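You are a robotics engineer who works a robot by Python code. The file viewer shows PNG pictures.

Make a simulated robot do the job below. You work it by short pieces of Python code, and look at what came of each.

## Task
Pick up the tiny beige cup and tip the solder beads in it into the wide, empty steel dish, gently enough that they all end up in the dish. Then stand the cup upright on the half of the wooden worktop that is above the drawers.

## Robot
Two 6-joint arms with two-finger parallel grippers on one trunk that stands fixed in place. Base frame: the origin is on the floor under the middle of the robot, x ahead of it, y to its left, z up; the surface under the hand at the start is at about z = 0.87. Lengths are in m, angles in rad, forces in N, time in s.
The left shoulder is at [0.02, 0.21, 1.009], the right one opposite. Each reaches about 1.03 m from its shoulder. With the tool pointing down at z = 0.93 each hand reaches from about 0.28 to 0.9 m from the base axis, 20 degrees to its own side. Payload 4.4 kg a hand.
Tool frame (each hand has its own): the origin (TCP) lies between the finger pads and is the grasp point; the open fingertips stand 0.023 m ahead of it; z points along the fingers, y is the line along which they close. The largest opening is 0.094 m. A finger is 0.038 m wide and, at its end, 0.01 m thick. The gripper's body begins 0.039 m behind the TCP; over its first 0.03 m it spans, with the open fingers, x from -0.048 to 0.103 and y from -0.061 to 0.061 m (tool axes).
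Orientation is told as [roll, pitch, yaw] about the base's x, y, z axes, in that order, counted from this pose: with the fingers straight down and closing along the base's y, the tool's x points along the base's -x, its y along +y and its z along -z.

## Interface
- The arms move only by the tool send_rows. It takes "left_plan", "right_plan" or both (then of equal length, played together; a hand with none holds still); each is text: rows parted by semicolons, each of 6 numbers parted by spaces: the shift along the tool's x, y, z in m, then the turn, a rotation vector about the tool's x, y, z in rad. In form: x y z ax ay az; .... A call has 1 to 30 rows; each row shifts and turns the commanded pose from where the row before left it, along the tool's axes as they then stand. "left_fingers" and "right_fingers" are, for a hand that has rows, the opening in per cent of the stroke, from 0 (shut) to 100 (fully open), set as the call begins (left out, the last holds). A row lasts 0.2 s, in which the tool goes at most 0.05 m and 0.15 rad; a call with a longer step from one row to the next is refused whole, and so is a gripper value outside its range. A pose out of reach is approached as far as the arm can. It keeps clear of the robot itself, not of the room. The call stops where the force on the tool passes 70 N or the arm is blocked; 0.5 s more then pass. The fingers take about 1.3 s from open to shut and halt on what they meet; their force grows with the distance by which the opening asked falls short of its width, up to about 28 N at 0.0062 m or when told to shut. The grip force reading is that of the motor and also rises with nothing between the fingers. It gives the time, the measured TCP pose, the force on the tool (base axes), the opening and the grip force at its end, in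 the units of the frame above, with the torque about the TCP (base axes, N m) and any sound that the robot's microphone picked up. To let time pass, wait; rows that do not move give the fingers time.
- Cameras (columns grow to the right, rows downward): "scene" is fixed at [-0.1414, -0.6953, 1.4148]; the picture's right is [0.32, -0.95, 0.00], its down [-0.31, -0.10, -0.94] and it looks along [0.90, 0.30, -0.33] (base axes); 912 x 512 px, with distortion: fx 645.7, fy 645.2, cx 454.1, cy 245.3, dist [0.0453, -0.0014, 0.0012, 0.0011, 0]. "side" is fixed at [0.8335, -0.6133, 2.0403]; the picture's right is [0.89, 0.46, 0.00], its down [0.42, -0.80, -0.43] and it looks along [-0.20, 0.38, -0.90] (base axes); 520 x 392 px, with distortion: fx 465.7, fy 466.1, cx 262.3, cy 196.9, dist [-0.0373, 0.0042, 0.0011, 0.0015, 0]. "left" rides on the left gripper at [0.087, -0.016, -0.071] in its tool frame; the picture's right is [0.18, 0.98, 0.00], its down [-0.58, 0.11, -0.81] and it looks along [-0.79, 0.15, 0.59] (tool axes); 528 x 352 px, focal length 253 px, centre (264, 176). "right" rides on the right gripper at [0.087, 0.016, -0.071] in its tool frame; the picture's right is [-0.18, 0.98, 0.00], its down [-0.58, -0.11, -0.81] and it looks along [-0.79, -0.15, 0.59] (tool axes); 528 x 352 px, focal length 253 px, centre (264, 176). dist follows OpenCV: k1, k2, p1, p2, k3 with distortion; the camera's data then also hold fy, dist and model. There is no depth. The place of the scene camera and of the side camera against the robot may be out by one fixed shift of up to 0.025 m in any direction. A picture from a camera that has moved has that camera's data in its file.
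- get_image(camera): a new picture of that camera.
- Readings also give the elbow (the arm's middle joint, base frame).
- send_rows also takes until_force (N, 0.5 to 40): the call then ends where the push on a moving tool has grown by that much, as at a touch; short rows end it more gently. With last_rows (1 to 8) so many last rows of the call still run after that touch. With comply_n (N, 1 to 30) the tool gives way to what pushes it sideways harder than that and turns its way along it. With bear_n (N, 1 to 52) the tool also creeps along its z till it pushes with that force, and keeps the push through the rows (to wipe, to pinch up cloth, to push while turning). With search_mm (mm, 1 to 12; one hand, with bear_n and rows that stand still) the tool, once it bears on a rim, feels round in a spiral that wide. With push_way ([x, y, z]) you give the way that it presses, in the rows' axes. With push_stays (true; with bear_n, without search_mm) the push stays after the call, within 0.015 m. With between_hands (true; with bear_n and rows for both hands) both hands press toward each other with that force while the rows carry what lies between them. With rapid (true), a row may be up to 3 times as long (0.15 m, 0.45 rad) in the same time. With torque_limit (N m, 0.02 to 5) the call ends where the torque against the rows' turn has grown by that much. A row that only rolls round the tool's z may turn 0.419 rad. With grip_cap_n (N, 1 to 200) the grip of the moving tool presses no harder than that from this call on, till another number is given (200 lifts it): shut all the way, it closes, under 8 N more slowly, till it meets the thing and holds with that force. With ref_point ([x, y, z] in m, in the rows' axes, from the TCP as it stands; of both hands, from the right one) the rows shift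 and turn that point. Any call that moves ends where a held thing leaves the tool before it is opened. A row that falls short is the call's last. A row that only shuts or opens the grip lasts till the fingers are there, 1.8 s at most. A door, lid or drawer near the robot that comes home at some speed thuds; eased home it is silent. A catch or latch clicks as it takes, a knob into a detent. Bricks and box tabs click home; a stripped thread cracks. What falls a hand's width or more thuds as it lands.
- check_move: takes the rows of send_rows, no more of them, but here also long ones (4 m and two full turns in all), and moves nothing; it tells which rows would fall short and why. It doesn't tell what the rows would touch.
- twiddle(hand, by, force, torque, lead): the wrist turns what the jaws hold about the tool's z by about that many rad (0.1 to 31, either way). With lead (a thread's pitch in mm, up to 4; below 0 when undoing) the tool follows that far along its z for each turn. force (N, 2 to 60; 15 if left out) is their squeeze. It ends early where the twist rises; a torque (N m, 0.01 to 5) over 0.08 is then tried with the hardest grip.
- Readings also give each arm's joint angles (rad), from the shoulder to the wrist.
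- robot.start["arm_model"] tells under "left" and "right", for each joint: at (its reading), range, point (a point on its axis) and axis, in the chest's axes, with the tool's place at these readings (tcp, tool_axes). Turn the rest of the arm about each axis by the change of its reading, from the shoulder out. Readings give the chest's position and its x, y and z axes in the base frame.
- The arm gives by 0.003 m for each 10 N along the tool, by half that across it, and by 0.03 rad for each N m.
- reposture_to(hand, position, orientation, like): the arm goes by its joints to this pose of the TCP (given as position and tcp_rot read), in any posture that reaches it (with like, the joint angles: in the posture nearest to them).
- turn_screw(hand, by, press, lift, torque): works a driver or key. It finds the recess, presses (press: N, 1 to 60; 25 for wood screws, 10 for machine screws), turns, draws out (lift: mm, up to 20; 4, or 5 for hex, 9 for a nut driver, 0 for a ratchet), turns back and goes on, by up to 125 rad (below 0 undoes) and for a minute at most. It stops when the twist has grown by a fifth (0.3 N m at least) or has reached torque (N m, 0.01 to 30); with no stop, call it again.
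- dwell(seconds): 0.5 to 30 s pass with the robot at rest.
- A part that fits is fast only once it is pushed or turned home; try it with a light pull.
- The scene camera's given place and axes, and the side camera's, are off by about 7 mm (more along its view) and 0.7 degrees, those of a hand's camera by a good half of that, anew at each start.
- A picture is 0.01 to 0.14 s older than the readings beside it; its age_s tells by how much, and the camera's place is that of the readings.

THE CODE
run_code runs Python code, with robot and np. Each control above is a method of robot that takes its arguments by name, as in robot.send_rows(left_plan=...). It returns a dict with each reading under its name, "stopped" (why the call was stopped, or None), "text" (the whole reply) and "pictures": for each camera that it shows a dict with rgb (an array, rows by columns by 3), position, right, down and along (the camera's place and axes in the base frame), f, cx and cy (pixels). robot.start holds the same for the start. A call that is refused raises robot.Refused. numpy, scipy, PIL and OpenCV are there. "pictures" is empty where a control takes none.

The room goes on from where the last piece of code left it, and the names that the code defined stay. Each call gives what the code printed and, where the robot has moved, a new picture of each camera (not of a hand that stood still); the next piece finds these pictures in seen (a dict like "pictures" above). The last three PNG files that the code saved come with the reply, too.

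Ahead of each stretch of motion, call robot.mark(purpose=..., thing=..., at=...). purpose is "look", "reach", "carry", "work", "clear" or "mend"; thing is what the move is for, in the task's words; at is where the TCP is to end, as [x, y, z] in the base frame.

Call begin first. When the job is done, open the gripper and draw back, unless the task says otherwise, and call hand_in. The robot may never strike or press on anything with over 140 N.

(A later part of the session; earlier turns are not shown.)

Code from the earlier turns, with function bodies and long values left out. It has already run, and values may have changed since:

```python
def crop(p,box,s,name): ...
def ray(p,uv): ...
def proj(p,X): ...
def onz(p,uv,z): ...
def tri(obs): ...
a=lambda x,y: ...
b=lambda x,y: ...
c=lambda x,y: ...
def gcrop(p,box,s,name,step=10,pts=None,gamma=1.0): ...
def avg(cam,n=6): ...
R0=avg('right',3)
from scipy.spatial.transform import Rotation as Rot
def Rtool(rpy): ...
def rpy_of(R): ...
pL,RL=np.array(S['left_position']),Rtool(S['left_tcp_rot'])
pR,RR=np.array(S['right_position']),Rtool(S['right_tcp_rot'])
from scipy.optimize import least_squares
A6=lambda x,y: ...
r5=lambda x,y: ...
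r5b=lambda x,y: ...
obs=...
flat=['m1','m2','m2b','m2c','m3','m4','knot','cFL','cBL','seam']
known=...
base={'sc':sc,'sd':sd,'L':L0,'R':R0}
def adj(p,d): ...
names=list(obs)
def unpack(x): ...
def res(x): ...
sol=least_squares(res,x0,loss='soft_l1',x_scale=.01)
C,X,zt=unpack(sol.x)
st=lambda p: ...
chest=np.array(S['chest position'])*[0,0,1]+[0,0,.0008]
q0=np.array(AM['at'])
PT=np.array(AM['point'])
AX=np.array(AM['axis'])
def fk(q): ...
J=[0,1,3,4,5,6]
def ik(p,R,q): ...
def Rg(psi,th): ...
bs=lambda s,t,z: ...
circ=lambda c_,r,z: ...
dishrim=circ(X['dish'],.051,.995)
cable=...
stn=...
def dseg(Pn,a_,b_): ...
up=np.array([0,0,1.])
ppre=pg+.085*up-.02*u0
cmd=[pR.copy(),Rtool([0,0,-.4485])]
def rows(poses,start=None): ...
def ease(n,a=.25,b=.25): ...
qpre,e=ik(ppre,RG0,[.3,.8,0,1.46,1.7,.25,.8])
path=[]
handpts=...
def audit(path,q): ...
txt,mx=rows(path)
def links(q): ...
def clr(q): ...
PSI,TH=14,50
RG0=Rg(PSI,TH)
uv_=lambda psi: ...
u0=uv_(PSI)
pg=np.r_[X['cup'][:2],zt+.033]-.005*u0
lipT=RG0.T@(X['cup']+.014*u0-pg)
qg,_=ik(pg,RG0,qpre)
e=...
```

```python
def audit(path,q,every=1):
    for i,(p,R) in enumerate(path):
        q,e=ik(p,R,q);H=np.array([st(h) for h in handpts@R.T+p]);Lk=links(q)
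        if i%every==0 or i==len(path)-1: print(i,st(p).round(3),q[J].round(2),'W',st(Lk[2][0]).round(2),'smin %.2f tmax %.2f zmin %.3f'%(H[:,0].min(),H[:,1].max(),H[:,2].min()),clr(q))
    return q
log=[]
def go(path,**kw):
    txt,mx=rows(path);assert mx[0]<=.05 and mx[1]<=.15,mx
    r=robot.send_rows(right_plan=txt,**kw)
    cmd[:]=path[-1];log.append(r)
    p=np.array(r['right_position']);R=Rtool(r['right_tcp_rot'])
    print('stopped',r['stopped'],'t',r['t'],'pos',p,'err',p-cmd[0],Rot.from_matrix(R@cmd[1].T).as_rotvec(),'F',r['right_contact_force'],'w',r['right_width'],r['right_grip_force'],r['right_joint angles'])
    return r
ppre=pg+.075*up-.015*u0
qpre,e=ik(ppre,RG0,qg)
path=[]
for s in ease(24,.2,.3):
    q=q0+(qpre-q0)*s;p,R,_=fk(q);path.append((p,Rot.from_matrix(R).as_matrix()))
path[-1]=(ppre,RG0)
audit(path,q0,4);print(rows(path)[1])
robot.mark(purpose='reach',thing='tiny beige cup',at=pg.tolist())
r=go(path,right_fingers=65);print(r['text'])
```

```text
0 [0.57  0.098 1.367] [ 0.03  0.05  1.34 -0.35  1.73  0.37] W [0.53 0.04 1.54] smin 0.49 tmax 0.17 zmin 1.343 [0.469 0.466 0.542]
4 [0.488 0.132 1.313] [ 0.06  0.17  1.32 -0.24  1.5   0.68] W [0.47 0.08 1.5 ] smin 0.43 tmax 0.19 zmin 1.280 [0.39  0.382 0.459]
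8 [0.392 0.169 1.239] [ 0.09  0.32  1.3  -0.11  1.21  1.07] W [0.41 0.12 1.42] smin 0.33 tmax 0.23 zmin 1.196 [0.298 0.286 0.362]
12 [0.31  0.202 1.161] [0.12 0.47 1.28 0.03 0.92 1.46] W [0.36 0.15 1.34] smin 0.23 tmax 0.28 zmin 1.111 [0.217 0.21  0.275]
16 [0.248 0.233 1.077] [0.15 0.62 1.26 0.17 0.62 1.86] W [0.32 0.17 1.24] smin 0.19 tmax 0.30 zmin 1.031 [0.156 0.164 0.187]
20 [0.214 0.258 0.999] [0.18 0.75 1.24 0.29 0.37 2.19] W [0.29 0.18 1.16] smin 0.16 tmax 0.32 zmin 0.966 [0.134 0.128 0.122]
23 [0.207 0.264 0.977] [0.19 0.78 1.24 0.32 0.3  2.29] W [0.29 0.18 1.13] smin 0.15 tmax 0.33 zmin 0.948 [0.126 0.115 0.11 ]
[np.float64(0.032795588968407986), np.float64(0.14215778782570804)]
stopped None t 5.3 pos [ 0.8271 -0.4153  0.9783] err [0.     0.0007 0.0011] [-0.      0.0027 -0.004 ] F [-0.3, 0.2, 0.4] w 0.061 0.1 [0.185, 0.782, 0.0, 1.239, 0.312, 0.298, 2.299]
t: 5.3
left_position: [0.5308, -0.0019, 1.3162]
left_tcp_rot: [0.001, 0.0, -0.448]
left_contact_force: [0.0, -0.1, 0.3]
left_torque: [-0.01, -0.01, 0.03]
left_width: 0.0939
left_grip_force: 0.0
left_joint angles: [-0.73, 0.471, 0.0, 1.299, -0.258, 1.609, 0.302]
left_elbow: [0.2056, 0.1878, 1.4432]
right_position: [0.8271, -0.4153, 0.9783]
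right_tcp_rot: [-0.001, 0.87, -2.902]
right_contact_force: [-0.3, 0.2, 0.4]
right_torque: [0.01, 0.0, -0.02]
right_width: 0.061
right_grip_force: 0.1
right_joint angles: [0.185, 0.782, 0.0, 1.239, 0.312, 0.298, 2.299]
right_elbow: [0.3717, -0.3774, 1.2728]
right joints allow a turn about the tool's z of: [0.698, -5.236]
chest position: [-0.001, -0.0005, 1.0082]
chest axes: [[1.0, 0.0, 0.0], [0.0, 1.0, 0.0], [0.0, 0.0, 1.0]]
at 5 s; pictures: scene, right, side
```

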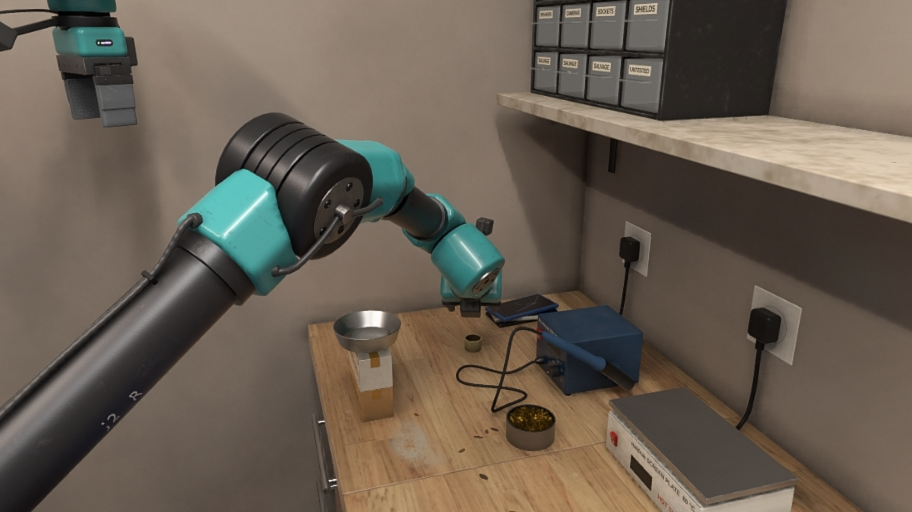

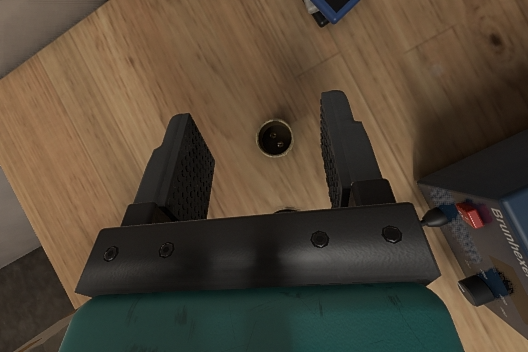

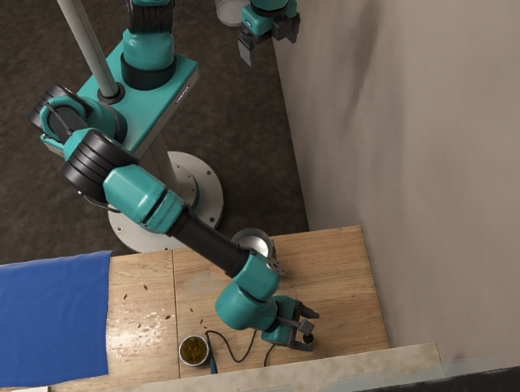

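```python
R1=avg('right',4);sd1=avg('side',3);sc1=avg('scene',2)
p1=np.array(r['right_position']);Rt1=Rtool(r['right_tcp_rot'])
dR=sol.x[18:24];R1a=adj(R1,dR)
ft=lambda w:np.array([[x,y,.023] for x in(-.019,.019) for y in(-w/2,w/2)])
gcrop(R1a,(140,70,400,230),5,'a.png',gamma=.55,pts=proj(R1a,np.r_[ft(.061)@Rt1.T+p1,circ(X['cup'],.015,.8903)[::3]]))
gcrop(R1a,(249,113,299,163),18,'b.png',gamma=.45)
sd1a=adj(sd1,sol.x[6:12])
gcrop(sd1a,(200,240,340,380),7,'c.png',gamma=.55,pts=proj(sd1a,ft(.061)@Rt1.T+p1))
print(proj(R1a,[X[n] for n in('stFL','plug','knot','cup')]))
```

```text
[[510.3116 213.1261]
 [439.8975 218.2047]
 [132.9522  62.8876]
 [277.9888 137.781 ]]
at 5 s; pictures: a.png, b.png, c.png
```

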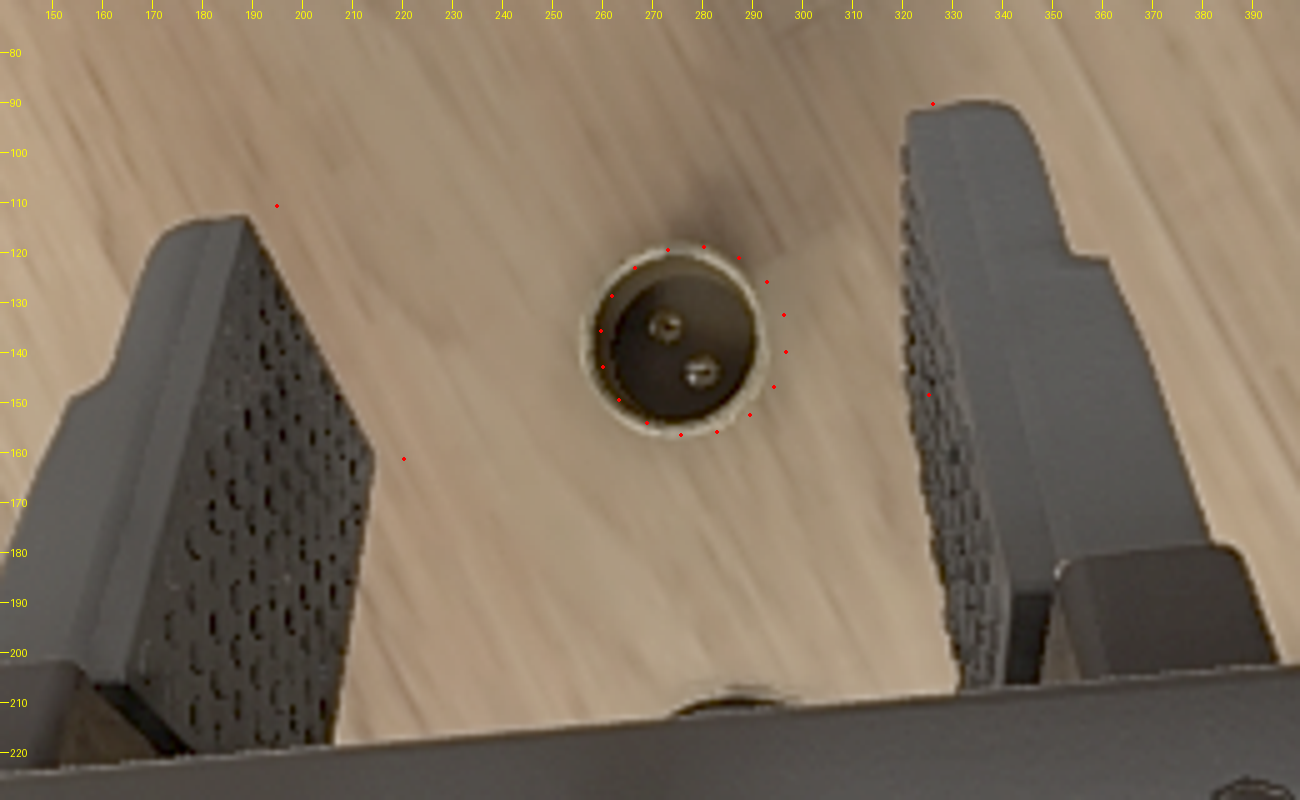

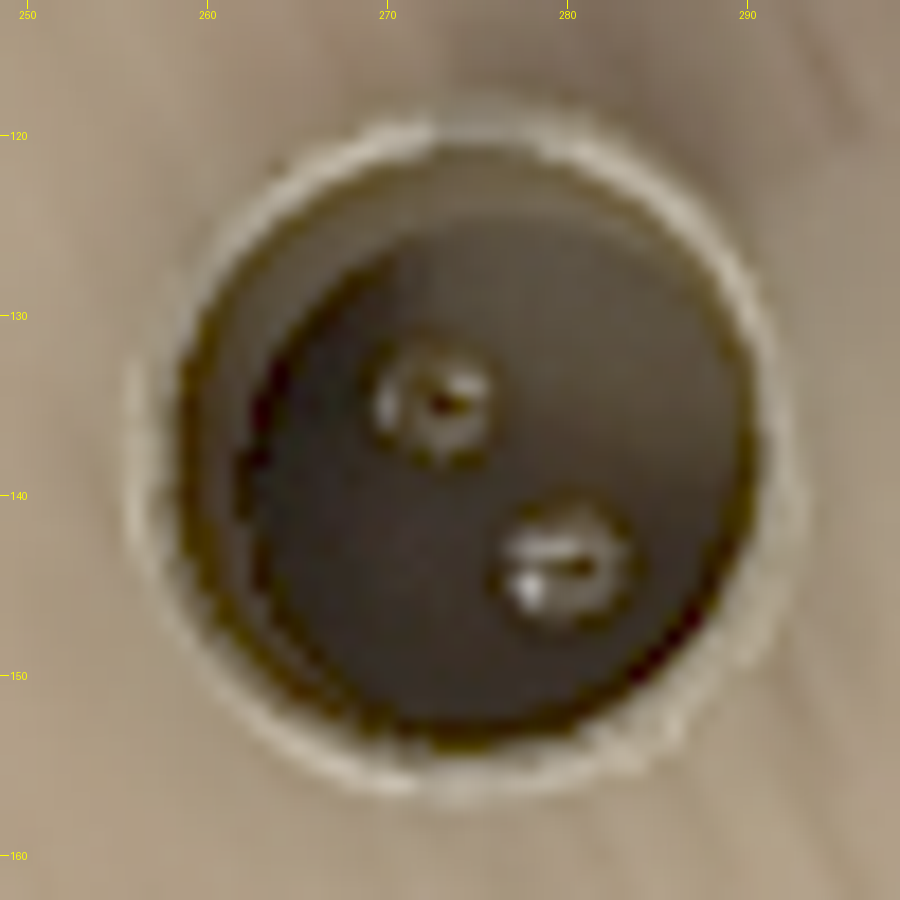

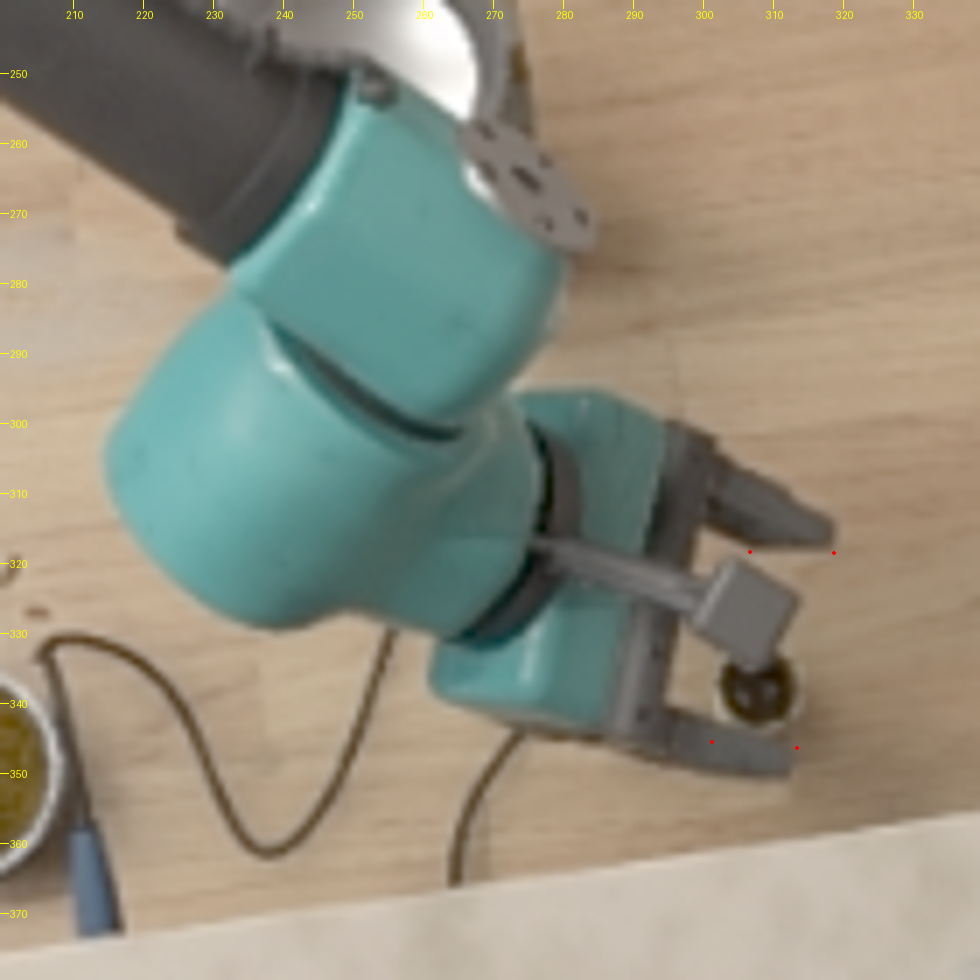

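```python
gcrop(R0,(120,70,420,190),4,'a.png',gamma=.7)
gcrop(R1,(380,0,528,300),4,'b.png',gamma=.55)
gcrop(R1,(80,0,380,110),4,'c.png',gamma=.7)
```

```text
at 5 s; pictures: a.png, b.png, c.png
```

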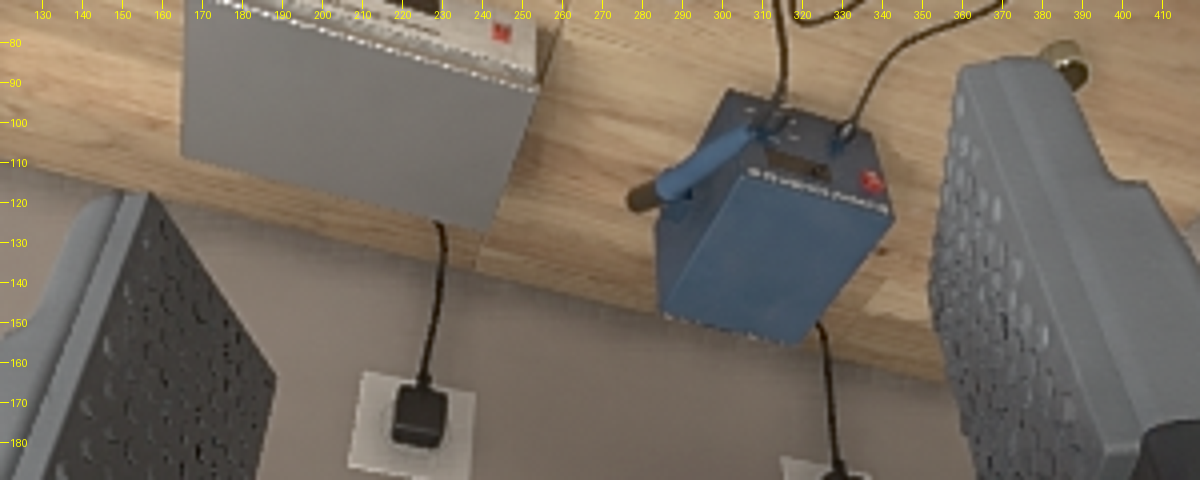

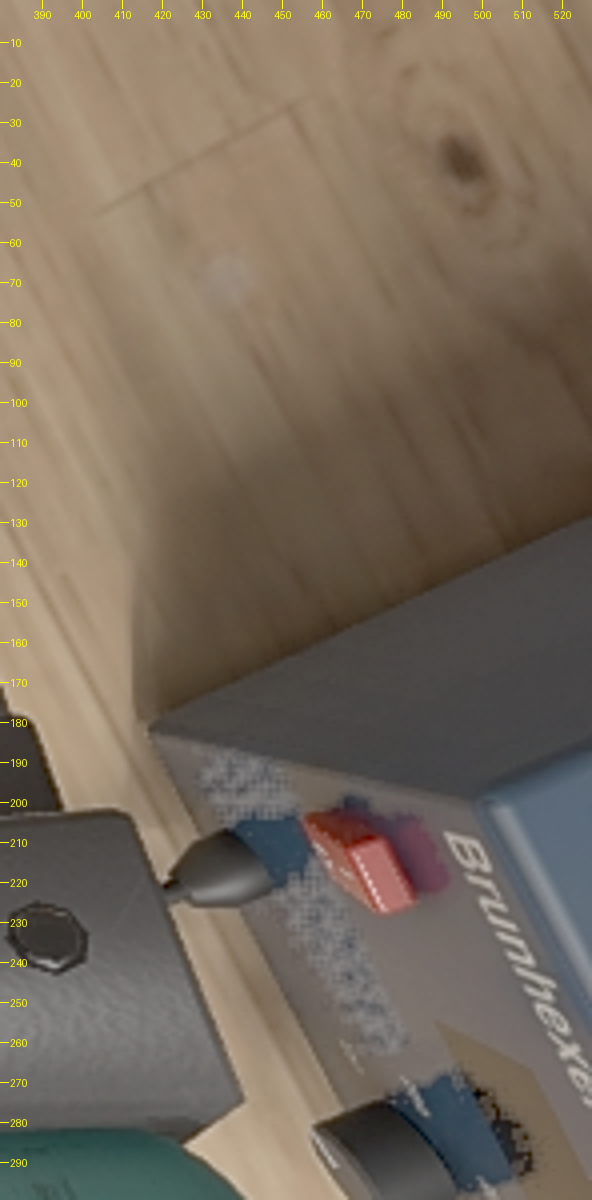

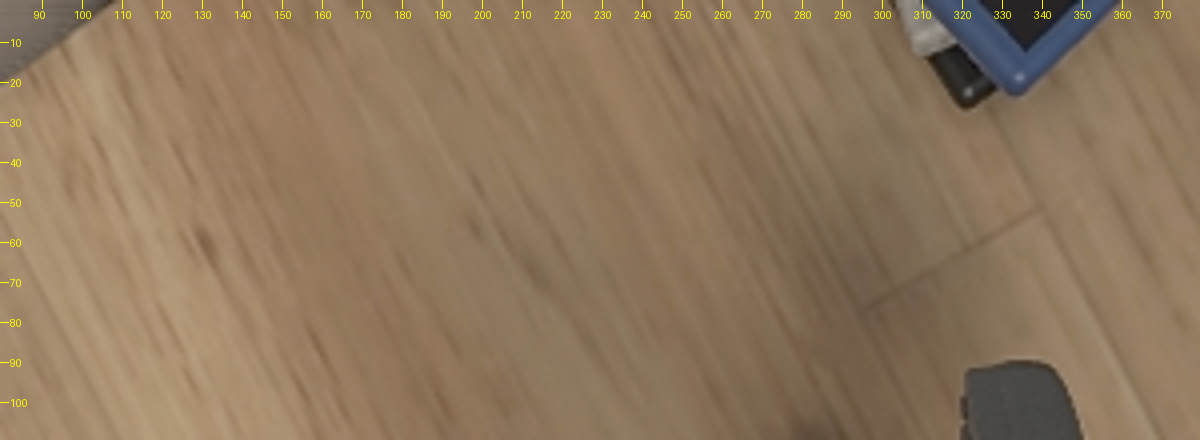

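```python
obs['knot']['R1']=(130.6,60.2)
obs['cup']['R1']=(274.4,137.3)
obs['knot2']={'R':r5(382,665),'R1':(495,39.2)}
obs['phone']={'sc':A6(392,222),'R1':(335.9,12.2),'L':c(626,645)}
obs['phoneK']={'sc':A6(363,275),'R1':(321.3,24)}
obs['plug']['R1']=(435,216.5)
flat.append('knot2')
base['R1']=R1
tp=lambda p,R,x,y:p+R@np.array([x,y,.023])
known+=[('R1',tp(p1,Rt1,.019,-.0305),(188.9,112.5)),('R1',tp(p1,Rt1,-.019,-.0305),(214.5,161.5)),('R1',tp(p1,Rt1,.019,.0305),(321.1,91.9)),
('R',tp(pR,RR,.019,-.0469),(157,117)),('R',tp(pR,RR,-.019,-.0469),(188.7,164)),('R',tp(pR,RR,.019,.0469),(359.3,86.3)),
('sd',tp(p1,Rt1,.019,-.0305),(318.7,317.8)),('sd',tp(p1,Rt1,.019,.0305),(313,345.5))]
slot={'sc':0,'sd':1,'L':2,'R':3,'R1':3,'R2':3,'R3':3}
def BA():
    global names
    names=list(obs)
    def unpack(x): return {k:adj(base[k],x[6*slot[k]:6*slot[k]+6]) for k in base},dict(zip(names,x[25:].reshape(-1,3))),x[24]
    def res(x):
        C,X,z=unpack(x);r=[]
        for n in names:
            for k,uv in obs[n].items(): r+=list((proj(C[k],X[n])[0]-uv)/(.6 if n!='plug' else 2))
        for k,Xk,uv in known: r+=list((proj(C[k],Xk)[0]-uv)/1.0)
        for n in flat:r.append((X[n][2]-z)/.0005)
        for i in range(4):
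            sp,sr=(.012,.008) if i<2 else (.0025,.005)
            r+=list(x[6*i:6*i+3]/sp)+list(x[6*i+3:6*i+6]/sr)
        return np.array(r)
    x0=np.r_[sol.x[:25],np.concatenate([tri([(adj(base[k],sol.x[6*slot[k]:6*slot[k]+6]),uv) for k,uv in obs[n].items()])[0] for n in names])]
    s=least_squares(res,x0,loss='soft_l1',x_scale=.01);return (s,)+unpack(s.x)
sol,C,X,zt=BA();print(sol.cost,zt,sol.x[:24].reshape(4,6))
for n in ('cup','dish','knot','knot2','phone','phoneK','iron'):print(n,X[n],[np.round(proj(C[k],X[n])[0]-uv,1).tolist() for k,uv in obs[n].items()])
for k,Xk,uv in known:print(k,np.round(proj(C[k],Xk)[0]-uv,1))
print('cup diameter',37.5/252.7*((X['cup']-C['R1']['position'])@C['R1']['along']))
```

```text
25.579715409119597 0.8682186554937245 [[ 0.0028  0.0047 -0.0016  0.0082  0.0061  0.005 ]
 [-0.0017  0.007   0.0222  0.0035  0.0008  0.002 ]
 [ 0.0008  0.0029  0.0057 -0.0052  0.0073  0.0012]
 [ 0.0014 -0.0009 -0.0035  0.0005  0.0035  0.0003]]
cup [ 0.8473 -0.4103  0.8899] [[0.1, 0.0], [-0.2, -0.2], [-0.0, -0.1]]
dish [ 0.643  -0.3066  0.9939] [[-0.1, -0.0], [-0.0, 0.1]]
knot [ 0.9047 -0.2642  0.8682] [[1.3, 0.3], [0.3, 0.1], [0.7, 0.2], [-0.1, 0.2]]
knot2 [ 0.942  -0.5682  0.8682] [[-0.1, -0.0], [-0.0, -0.0]]
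phone [ 0.9426 -0.4446  0.8934] [[-0.3, -0.2], [0.2, 0.0], [0.3, -0.4]]
phoneK [ 0.9442 -0.4354  0.8725] [[-0.2, 0.0], [0.1, -0.0]]
iron [ 0.6852 -0.5591  0.9978] [[-0.0, -0.2], [-0.9, -0.2], [0.5, -0.1]]
sc [0.5 0.1]
sc [-1.7 -0.1]
sc [0.4 0. ]
sc [-0.  -0.3]
sc [-0.  -0.3]
sd [0.9 0.4]
sd [-0.1  0.2]
sd [ 0.3 -0.6]
sd [-2.3  0.4]
R1 [ 0.8 -0.9]
R1 [1.9 0.7]
R1 [ 0.2 -0.5]
R [-0.8  0. ]
R [0.1 1.2]
R [-3.1 -0. ]
sd [-0.6  0.6]
sd [-0.1  0.8]
cup diameter 0.029992251703350074
at 5 s; pictures: none, as the robot has not moved
```

```python
pg=np.r_[X['cup'][:2],.9006]-.005*u0-np.array([0,.0007,0])
pa=cmd[0].copy();path=[]
for s in ease(8,.3,.6):
    h=min(1,1-(1-s)**2);path.append((np.r_[pa[:2]+(pg-pa)[:2]*h,pa[2]+(pg-pa)[2]*s],RG0))
audit(path,qpre,3)
robot.mark(purpose='reach',thing='tiny beige cup',at=pg.tolist())
r=go(path)
R2=avg('right',3);R2a=adj(R2,sol.x[18:24]);p2=np.array(r['right_position']);Rt2=Rtool(r['right_tcp_rot'])
gcrop(R2a,(140,70,400,230),5,'a.png',gamma=.55,pts=proj(R2a,np.r_[ft(.061)@Rt2.T+p2,circ(X['cup'],.015,X['cup'][2])[::3]]))
```

```text
0 [0.206 0.265 0.973] [0.19 0.79 1.23 0.33 0.3  2.28] W [0.28 0.19 1.13] smin 0.15 tmax 0.33 zmin 0.943 [0.125 0.113 0.108]
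3 [0.195 0.269 0.933] [0.2  0.86 1.19 0.39 0.28 2.2 ] W [0.27 0.19 1.09] smin 0.14 tmax 0.34 zmin 0.903 [0.113 0.097 0.103]
6 [0.193 0.27  0.903] [0.22 0.9  1.17 0.46 0.26 2.12] W [0.27 0.2  1.06] smin 0.14 tmax 0.34 zmin 0.874 [0.101 0.09  0.103]
7 [0.193 0.27  0.901] [0.22 0.91 1.17 0.47 0.26 2.12] W [0.27 0.2  1.06] smin 0.14 tmax 0.34 zmin 0.871 [0.101 0.09  0.103]
stopped None t 7.2 pos [ 0.8424 -0.4119  0.8999] err [-0.0001  0.0003 -0.0007] [-0.0004  0.0016 -0.0018] F [0.0, -0.2, -0.5] w 0.061 0.1 [0.218, 0.908, 0.0, 1.166, 0.463, 0.26, 2.126]
at 7 s; pictures: scene, right, side, a.png
```

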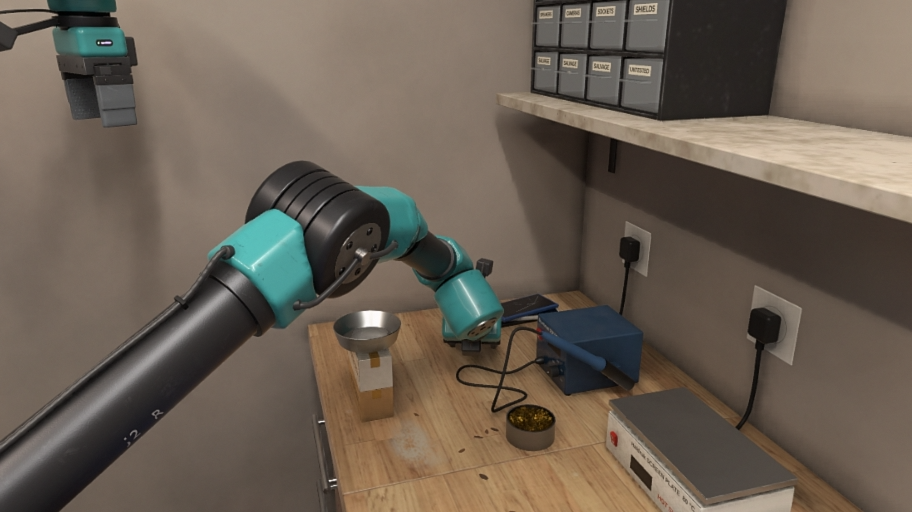

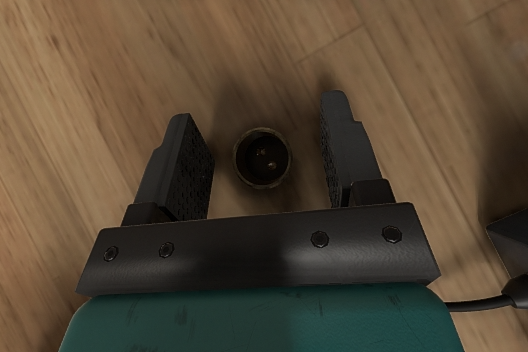

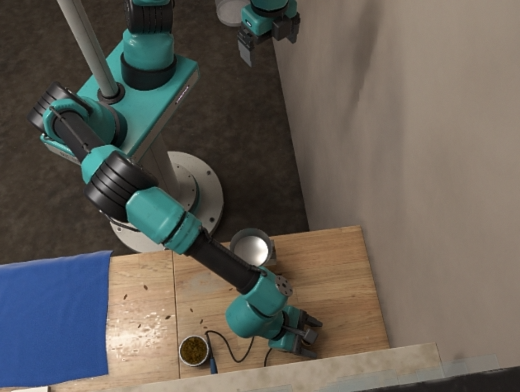

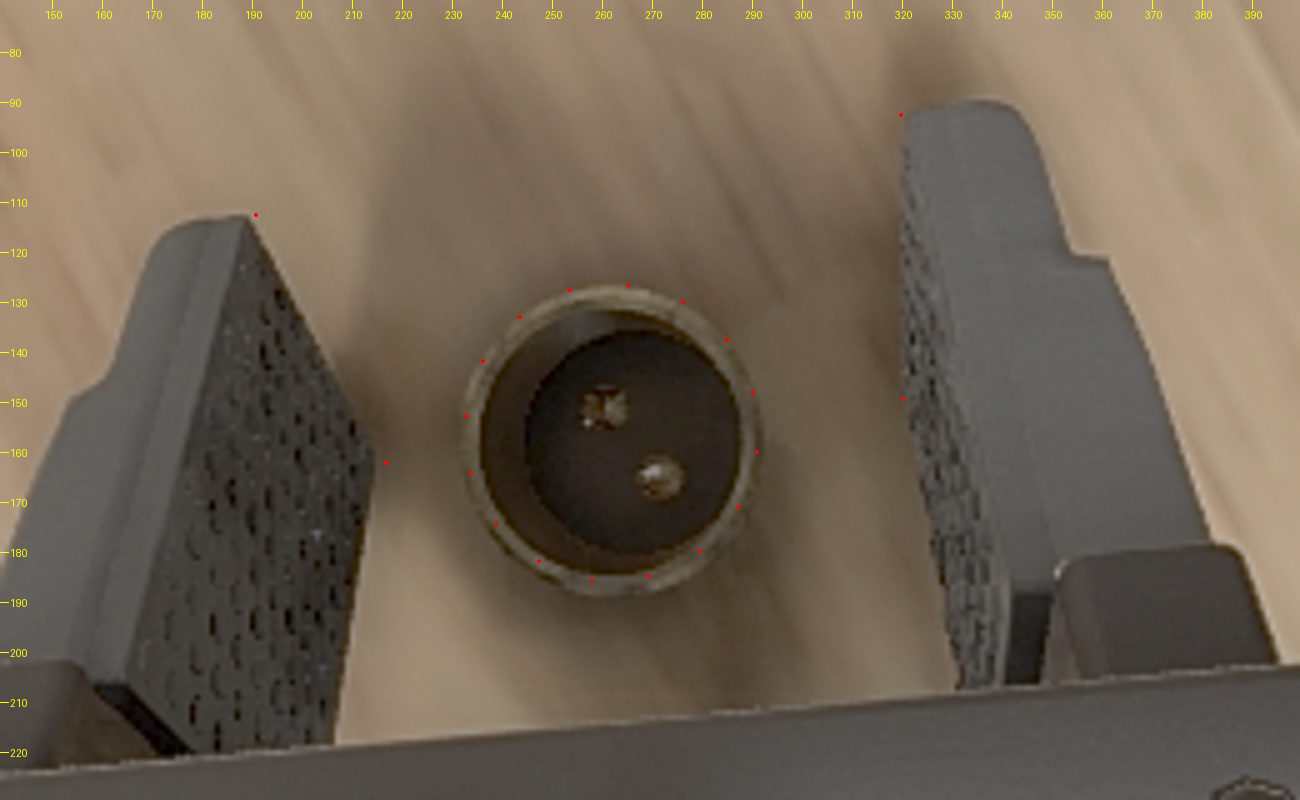

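```python
r=go([tuple(cmd)],right_fingers=0,grip_cap_n=10);print(r['text'])
R3=avg('right',3);R3a=adj(R3,sol.x[18:24]);p3=np.array(r['right_position']);Rt3=Rtool(r['right_tcp_rot'])
gcrop(R3a,(180,70,360,230),6,'a.png',gamma=.5,pts=proj(R3a,np.r_[ft(r['right_width'])@Rt3.T+p3,circ(X['cup'],.015,X['cup'][2])[::3]]))
```

```text
stopped None t 9.8 pos [ 0.8423 -0.412   0.8999] err [-0.0002  0.0002 -0.0007] [-0.0004  0.0016 -0.0018] F [0.4, -0.1, -0.4] w 0.0301 8.6 [0.22, 0.908, 0.0, 1.166, 0.463, 0.26, 2.126]
t: 9.8
left_position: [0.5308, -0.002, 1.3162]
left_tcp_rot: [0.001, 0.0, -0.448]
left_contact_force: [-0.2, 0.3, -0.8]
left_mean force: [-0.11, -0.02, 0.11]
left_torque: [-0.03, 0.01, 0.01]
left_width: 0.0939
left_grip_force: 0.0
left_joint angles: [-0.73, 0.471, 0.0, 1.299, -0.258, 1.609, 0.302]
left_elbow: [0.2056, 0.1878, 1.4432]
right_position: [0.8423, -0.412, 0.8999]
right_tcp_rot: [0.0, 0.871, -2.899]
right_contact_force: [0.4, -0.1, -0.4]
right_mean force: [-0.09, 0.05, -0.04]
right_torque: [-0.01, -0.01, 0.01]
right_width: 0.0301
right_grip_force: 8.6
right_joint angles: [0.22, 0.908, 0.0, 1.166, 0.463, 0.26, 2.126]
right_elbow: [0.4021, -0.3783, 1.2222]
right joints allow a turn about the tool's z of: [0.873, -5.061]
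chest position: [-0.001, -0.0005, 1.0082]
chest axes: [[1.0, 0.0, 0.0], [0.0, 1.0, 0.0], [0.0, 0.0, 1.0]]
at 10 s; pictures: scene, right, side, a.png
```

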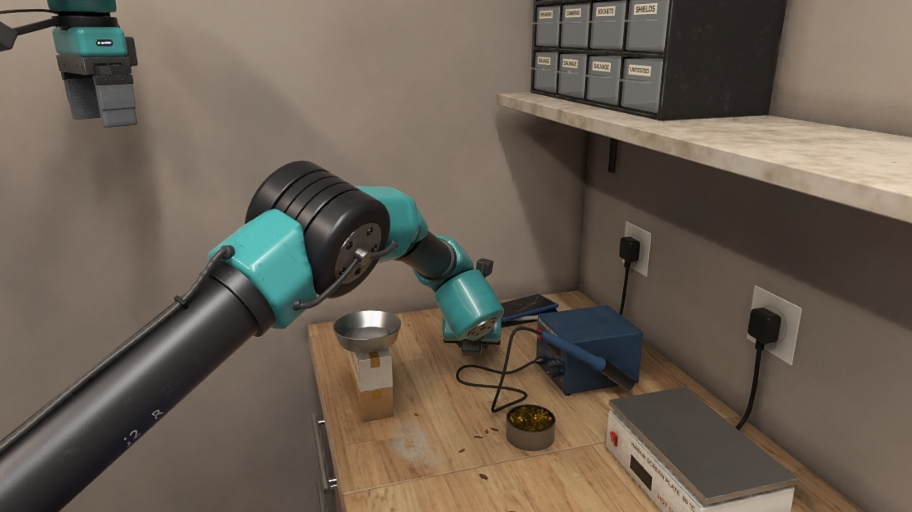

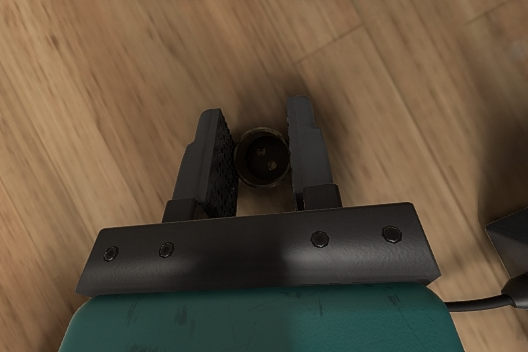

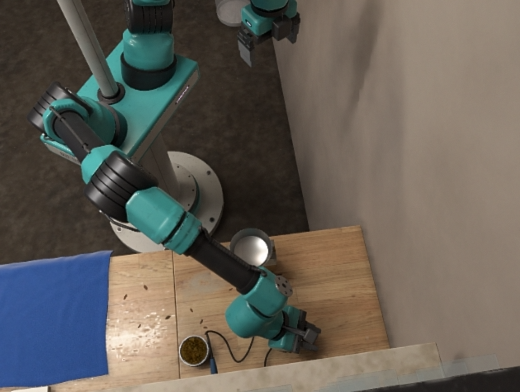

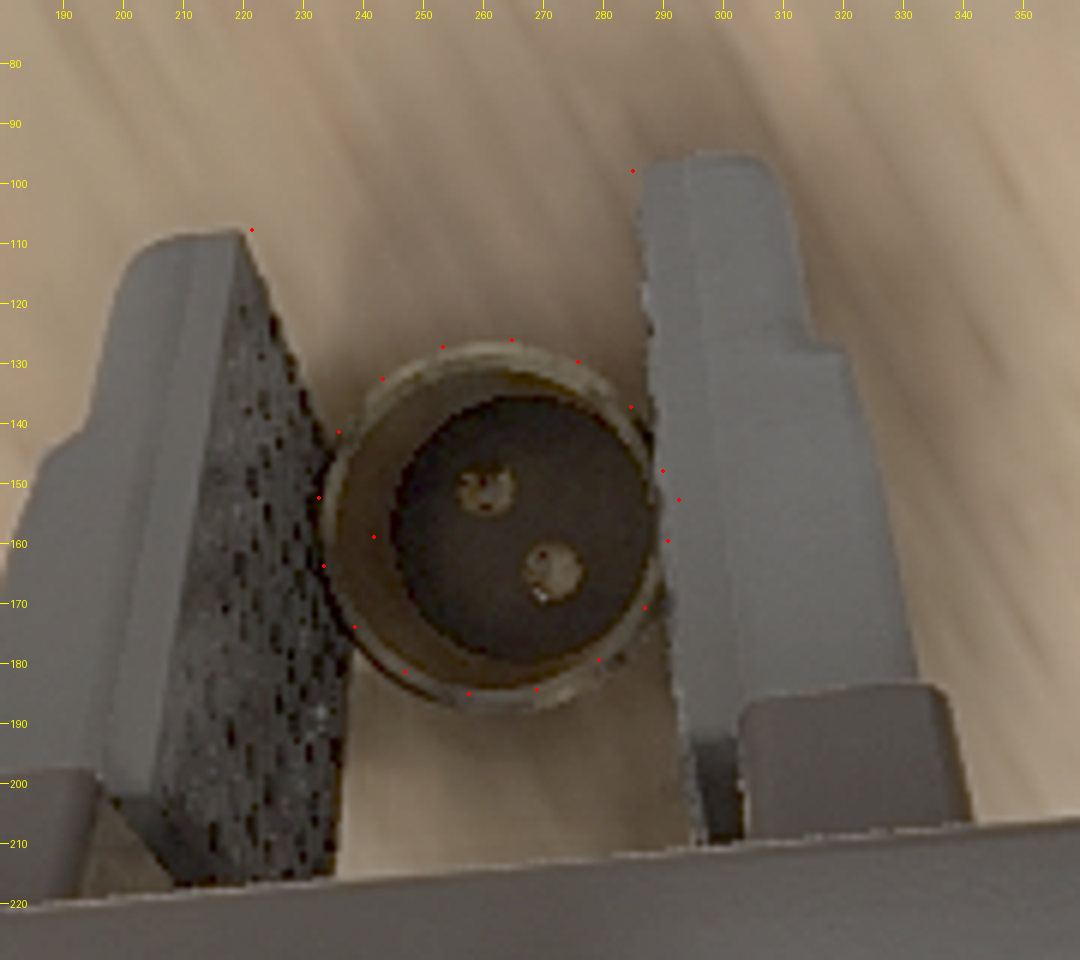

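```python
cupc=X['cup']-.0005*u0
toT=lambda Pw:(Pw-p3)@Rt3
lipT=toT(cupc+.014*u0);baseT=toT(np.r_[cupc[:2],zt]);axT=Rt3.T@up;print(lipT,baseT,axT)
boxes=[((-.019,.015,0),(.019,.026,.023)),((-.019,-.026,0),(.019,-.015,.023)),((-.0195,.015,-.039),(.0195,.031,0)),((-.0195,-.031,-.039),(.0195,-.015,0)),
((-.048,-.061,-.1),(.103,.061,-.039))]
DC=X['dish'].copy()
def dishpts(DC): return np.concatenate([circ(DC,.05-.01*k/4,DC[2]-.023*k/4) for k in range(5)]+[circ(DC,rr,DC[2]-.023) for rr in np.arange(0,.04,.004)])
def gap(p,R,DC=DC):
    Q=(dishpts(DC)-p)@R;d=[np.linalg.norm(np.maximum(0,np.maximum(np.array(lo)-Q,Q-np.array(hi))),axis=1).min() for lo,hi in boxes]
    V=Q-baseT;h=V@axT;rr=np.linalg.norm(V-np.outer(h,axT),axis=1)
    d.append(np.hypot(np.maximum(0,rr-.0155),np.maximum(0,np.maximum(-h,h-.022))).min());return min(d),int(np.argmin(d))
PP=75;upour=uv_(PP)
def pourpose(al,f,h,DC=DC):
    R=Rg(PP,TH-al);return DC+f*upour+h*up-R@lipT,R
for al in(0,20,40,60,70,80,90,95,100,105,110,115,120,130):
    o=[]
    for f in(0,-.006,-.012,-.018):
        for h in np.arange(-.015,.06,.001):
            g,k=gap(*pourpose(al,f,h))
            if g>.007:break
        o.append((f,round(float(h),3),k))
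    print(al,o)
```

```text
[ 0.0045 -0.0004  0.0208] [-0.0212 -0.0004  0.0241] [ 0.765  -0.     -0.6441]
0 [(0, 0.01, 2), (-0.006, 0.012, 2), (-0.012, 0.02, 5), (-0.018, 0.029, 5)]
20 [(0, 0.005, 5), (-0.006, 0.008, 5), (-0.012, 0.017, 5), (-0.018, 0.02, 5)]
40 [(0, 0.002, 5), (-0.006, 0.002, 5), (-0.012, 0.01, 0), (-0.018, 0.013, 1)]
60 [(0, -0.004, 5), (-0.006, -0.003, 5), (-0.012, 0.003, 0), (-0.018, 0.006, 5)]
70 [(0, -0.007, 5), (-0.006, -0.007, 5), (-0.012, -0.002, 0), (-0.018, 0.002, 5)]
80 [(0, -0.006, 1), (-0.006, -0.006, 1), (-0.012, -0.006, 1), (-0.018, -0.001, 5)]
90 [(0, -0.004, 0), (-0.006, -0.004, 0), (-0.012, -0.004, 0), (-0.018, -0.004, 5)]
95 [(0, -0.004, 1), (-0.006, -0.004, 0), (-0.012, -0.004, 0), (-0.018, -0.004, 0)]
100 [(0, -0.002, 2), (-0.006, -0.003, 0), (-0.012, -0.003, 0), (-0.018, -0.001, 4)]
105 [(0, 0.001, 2), (-0.006, -0.002, 1), (-0.012, -0.002, 0), (-0.018, 0.006, 4)]
110 [(0, 0.004, 2), (-0.006, 0.001, 2), (-0.012, 0.002, 4), (-0.018, 0.013, 4)]
115 [(0, 0.007, 2), (-0.006, 0.004, 2), (-0.012, 0.009, 4), (-0.018, 0.021, 4)]
120 [(0, 0.01, 2), (-0.006, 0.008, 2), (-0.012, 0.017, 4), (-0.018, 0.033, 4)]
130 [(0, 0.016, 2), (-0.006, 0.015, 4), (-0.012, 0.048, 4), (-0.018, 0.059, 4)]
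at 10 s; pictures: none, as the robot has not moved
```

```python
def bez(Ps,s):
    Ps=[np.array(p,float) for p in Ps]
    while len(Ps)>1:Ps=[(1-s)*a_+s*b_ for a_,b_ in zip(Ps,Ps[1:])]
    return Ps[0]
def arclen(Ps,ss):
    tt=np.linspace(0,1,400);B=np.array([bez(Ps,t) for t in tt]);Ln=np.r_[0,np.cumsum(np.linalg.norm(np.diff(B,axis=0),axis=1))]
    return [bez(Ps,np.interp(s*Ln[-1],Ln,tt)) for s in ss]
sm=lambda s,a_=0,b_=1:(lambda t:t*t*(3-2*t))(np.clip((s-a_)/(b_-a_),0,1))
pe,Re=pourpose(0,-.002,.04)
Ps=[pg,pg+.15*up,np.r_[(.4*pg+.6*pe)[:2],1.07],pe]
ss=ease(18,.3,.3)
path=[(p,Rg(PSI+(PP-PSI)*sm(s,.12,1),TH)) for p,s in zip(arclen(Ps,ss),ss)]
qn=audit(path,np.array(r['right_joint angles']),2);print(rows(path)[1],[round(gap(*x)[0],3) for x in path])
ck=robot.check_move(right_plan=rows(path)[0])['text'];print(ck)
assert min(gap(*x)[0] for x in path)>.018 and 'every row' in ck
robot.mark(purpose='carry',thing='tiny beige cup',at=pe.tolist())
r=go(path)
R4=avg('right',3);R4a=adj(R4,sol.x[18:24])
gcrop(R4a,(140,40,400,230),5,'a.png',gamma=.6,pts=proj(R4a,np.r_[circ(DC,.05,DC[2]),circ(DC,.04,DC[2]-.023)]))
```

```text
0 [0.193 0.27  0.904] [0.22 0.9  1.17 0.46 0.26 2.13] W [0.27 0.2  1.06] smin 0.14 tmax 0.34 zmin 0.874 [0.102 0.09  0.103]
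2 [0.193 0.269 0.928] [0.2  0.87 1.19 0.4  0.27 2.2 ] W [0.27 0.19 1.09] smin 0.14 tmax 0.34 zmin 0.899 [0.11  0.097 0.103]
4 [0.199 0.261 0.967] [0.19 0.81 1.21 0.37 0.32 2.22] W [0.28 0.19 1.12] smin 0.14 tmax 0.33 zmin 0.938 [0.122 0.114 0.112]
6 [0.211 0.241 1.006] [0.19 0.74 1.21 0.47 0.49 2.03] W [0.3  0.19 1.17] smin 0.16 tmax 0.31 zmin 0.976 [0.128 0.129 0.135]
8 [0.229 0.212 1.034] [0.21 0.69 1.21 0.56 0.7  1.81] W [0.32 0.2  1.2 ] smin 0.19 tmax 0.28 zmin 1.004 [0.118 0.139 0.166]
10 [0.252 0.177 1.049] [0.21 0.65 1.24 0.59 0.92 1.62] W [0.34 0.2  1.22] smin 0.20 tmax 0.27 zmin 1.020 [0.104 0.145 0.198]
12 [0.275 0.139 1.054] [0.21 0.61 1.29 0.6  1.07 1.47] W [0.35 0.19 1.22] smin 0.21 tmax 0.24 zmin 1.024 [0.091 0.151 0.226]
14 [0.297 0.105 1.05 ] [0.21 0.57 1.39 0.59 1.13 1.36] W [0.36 0.17 1.22] smin 0.23 tmax 0.22 zmin 1.021 [0.081 0.159 0.248]
16 [0.309 0.085 1.045] [0.21 0.54 1.47 0.6  1.11 1.32] W [0.37 0.16 1.21] smin 0.24 tmax 0.20 zmin 1.015 [0.076 0.165 0.259]
17 [0.311 0.083 1.044] [0.21 0.53 1.48 0.6  1.1  1.31] W [0.37 0.16 1.21] smin 0.24 tmax 0.19 zmin 1.015 [0.075 0.166 0.261]
[np.float64(0.022360116573556476), np.float64(0.12824978743389714)] [np.float64(0.079), np.float64(0.074), np.float64(0.067), np.float64(0.057), np.float64(0.05), np.float64(0.051), np.float64(0.052), np.float64(0.049), np.float64(0.045), np.float64(0.047), np.float64(0.049), np.float64(0.035), np.float64(0.029), np.float64(0.027), np.float64(0.025), np.float64(0.025), np.float64(0.026), np.float64(0.026)]
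every row is in reach
stopped None t 14.0 pos [ 0.6372 -0.3272  1.0434] err [-0.0009 -0.0004 -0.0005] [-0.0013  0.0017 -0.0009] F [0.2, 0.9, -0.4] w 0.0301 8.3 [0.206, 0.532, 0.0, 1.48, 0.6, 1.1, 1.318]
at 14 s; pictures: scene, right, side, a.png
```

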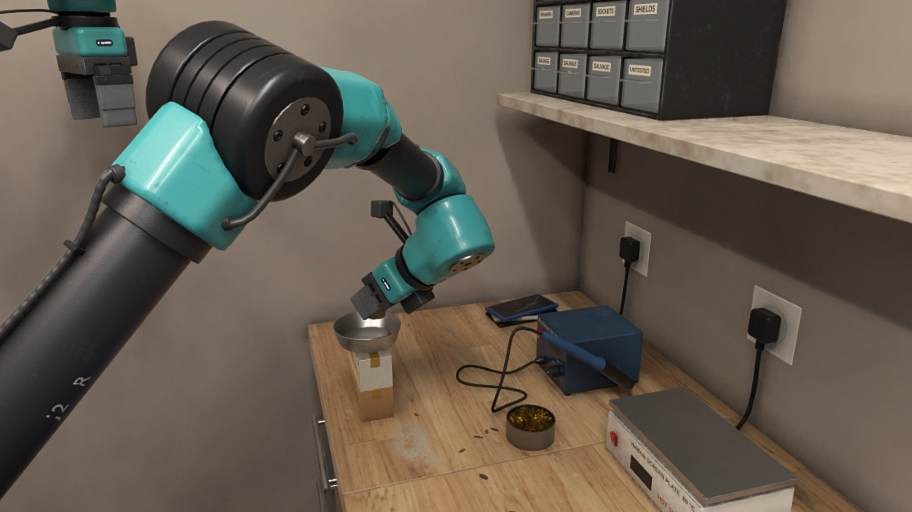

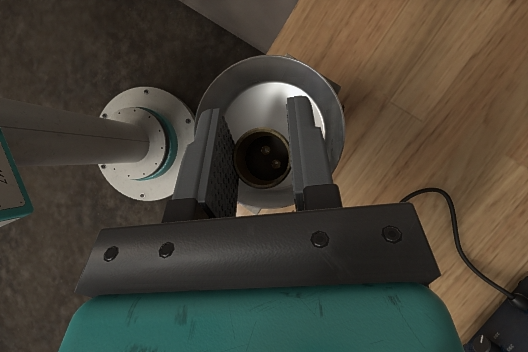

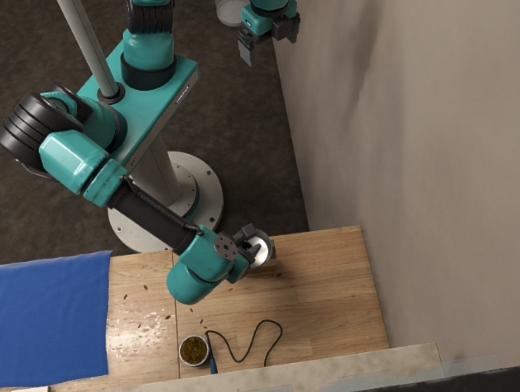

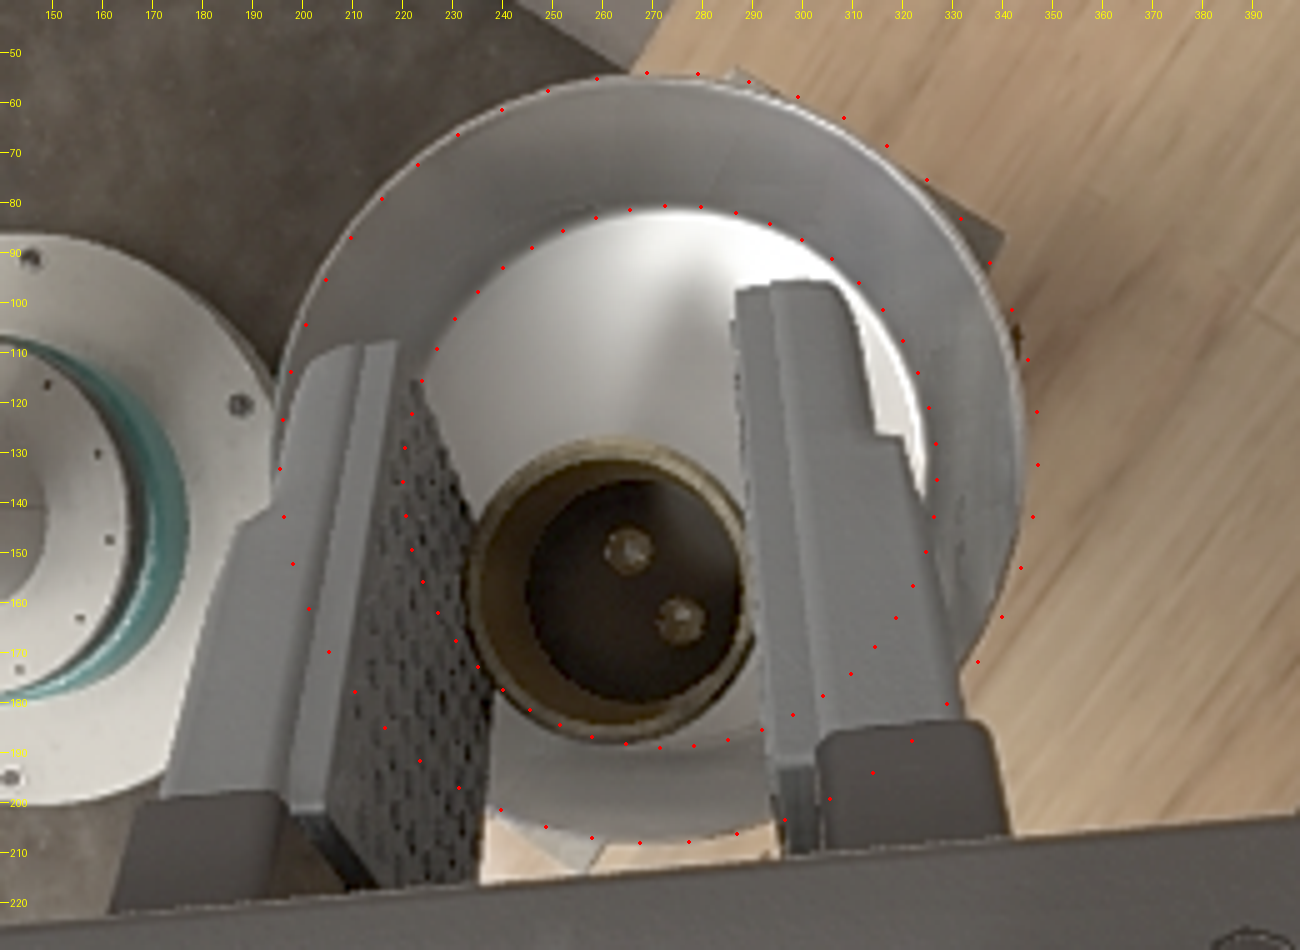

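```python
DC=X['dish']-.0013*R4a['right']*[1,1,0]
steps=np.array([2,5,7.5,8,8,8,8,8,7.5,6.5,5,4,3.2,2.7,2.3,2,2,2,2,2,2,2,2,2,2,1.8,1.5,1.0]);als=np.cumsum(steps);print(als)
hf=lambda al:np.interp(al,[0,20,45,70,85,100,105,110,120,130],[.04,.03,.016,.005,.002,.002,.003,.0055,.012,.02])
path=[pourpose(al,-.002-.003*sm(al,30,90),hf(al),DC) for al in als]
audit(path,np.array(r['right_joint angles']),5);print(rows(path)[1],np.round([gap(*x,DC)[0] for x in path],3))
ck=robot.check_move(right_plan=rows(path)[0])['text'];print(ck)
assert min(gap(*x,DC)[0] for x in path)>.009 and 'every row' in ck
robot.mark(purpose='work',thing='tip the solder beads into the steel dish',at=path[-1][0].tolist())
r=go(path);print([l for l in r['text'].split('\n') if not l.startswith(('left','chest'))])
R5=avg('right',1);sd5=avg('side',2);sc5=avg('scene',2)
gcrop(R5,(140,0,400,230),4,'a.png',gamma=.6)
gcrop(sd5,(205,190,305,290),9,'b.png',gamma=.7)
gcrop(sc5,(290,260,420,380),7,'c.png',gamma=.7)
```

```text
[  2.    7.   14.5  22.5  30.5  38.5  46.5  54.5  62.   68.5  73.5  77.5
  80.7  83.4  85.7  87.7  89.7  91.7  93.7  95.7  97.7  99.7 101.7 103.7
 105.7 107.5 109.  110. ]
0 [0.312 0.081 1.044] [0.2  0.53 1.49 0.57 1.08 1.34] W [0.37 0.15 1.21] smin 0.24 tmax 0.19 zmin 1.014 [0.075 0.171 0.265]
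5 [0.304 0.075 1.033] [-0.01  0.52  1.61 -0.19  0.97  1.94] W [0.3  0.04 1.22] smin 0.19 tmax 0.16 zmin 1.007 [0.084 0.212 0.291]
10 [0.296 0.068 1.019] [-0.13  0.62  1.69 -0.78  1.21  2.41] W [ 0.24 -0.05  1.16] smin 0.16 tmax 0.13 zmin 0.990 [0.07  0.238 0.306]
15 [0.293 0.066 1.015] [-0.16  0.69  1.7  -0.94  1.37  2.53] W [ 0.22 -0.07  1.13] smin 0.15 tmax 0.13 zmin 0.983 [0.056 0.249 0.311]
20 [0.29  0.064 1.013] [-0.17  0.74  1.7  -1.03  1.5   2.59] W [ 0.21 -0.08  1.1 ] smin 0.15 tmax 0.13 zmin 0.963 [0.047 0.255 0.315]
25 [0.288 0.062 1.013] [-0.18  0.78  1.7  -1.11  1.63  2.63] W [ 0.2  -0.09  1.08] smin 0.15 tmax 0.12 zmin 0.947 [0.04  0.261 0.318]
27 [0.288 0.061 1.014] [-0.18  0.8   1.7  -1.13  1.66  2.64] W [ 0.2  -0.1   1.07] smin 0.15 tmax 0.12 zmin 0.944 [0.039 0.262 0.319]
[np.float64(0.004083421740681731), np.float64(0.13962634015954636)] [0.026 0.025 0.024 0.022 0.021 0.019 0.018 0.017 0.017 0.016 0.017 0.018
 0.017 0.015 0.015 0.014 0.014 0.014 0.013 0.013 0.013 0.012 0.012 0.012
 0.011 0.011 0.011 0.011]
every row is in reach
stopped None t 20.1 pos [ 0.6462 -0.2959  1.0134] err [ 0.0012 -0.0001 -0.0003] [-0.0006 -0.0029 -0.0002] F [0.0, -0.2, -0.9] w 0.0301 8.6 [-0.18, 0.794, 0.0, 1.698, -1.136, 1.66, 2.644]
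['t: 20.1', 'right_position: [0.6462, -0.2959, 1.0134]', 'right_tcp_rot: [0.006, -1.047, -1.838]', 'right_contact_force: [0.0, -0.2, -0.9]', 'right_torque: [-0.01, 0.0, 0.01]', 'right_width: 0.0301', 'right_grip_force: 8.6', 'right_joint angles: [-0.18, 0.794, 0.0, 1.698, -1.136, 1.66, 2.644]', 'right_elbow: [0.3756, -0.2502, 1.3114]', "right joints allow a turn about the tool's z of: [0.349, -5.585]"]
at 20 s; pictures: scene, right, side, a.png, b.png, c.png
```

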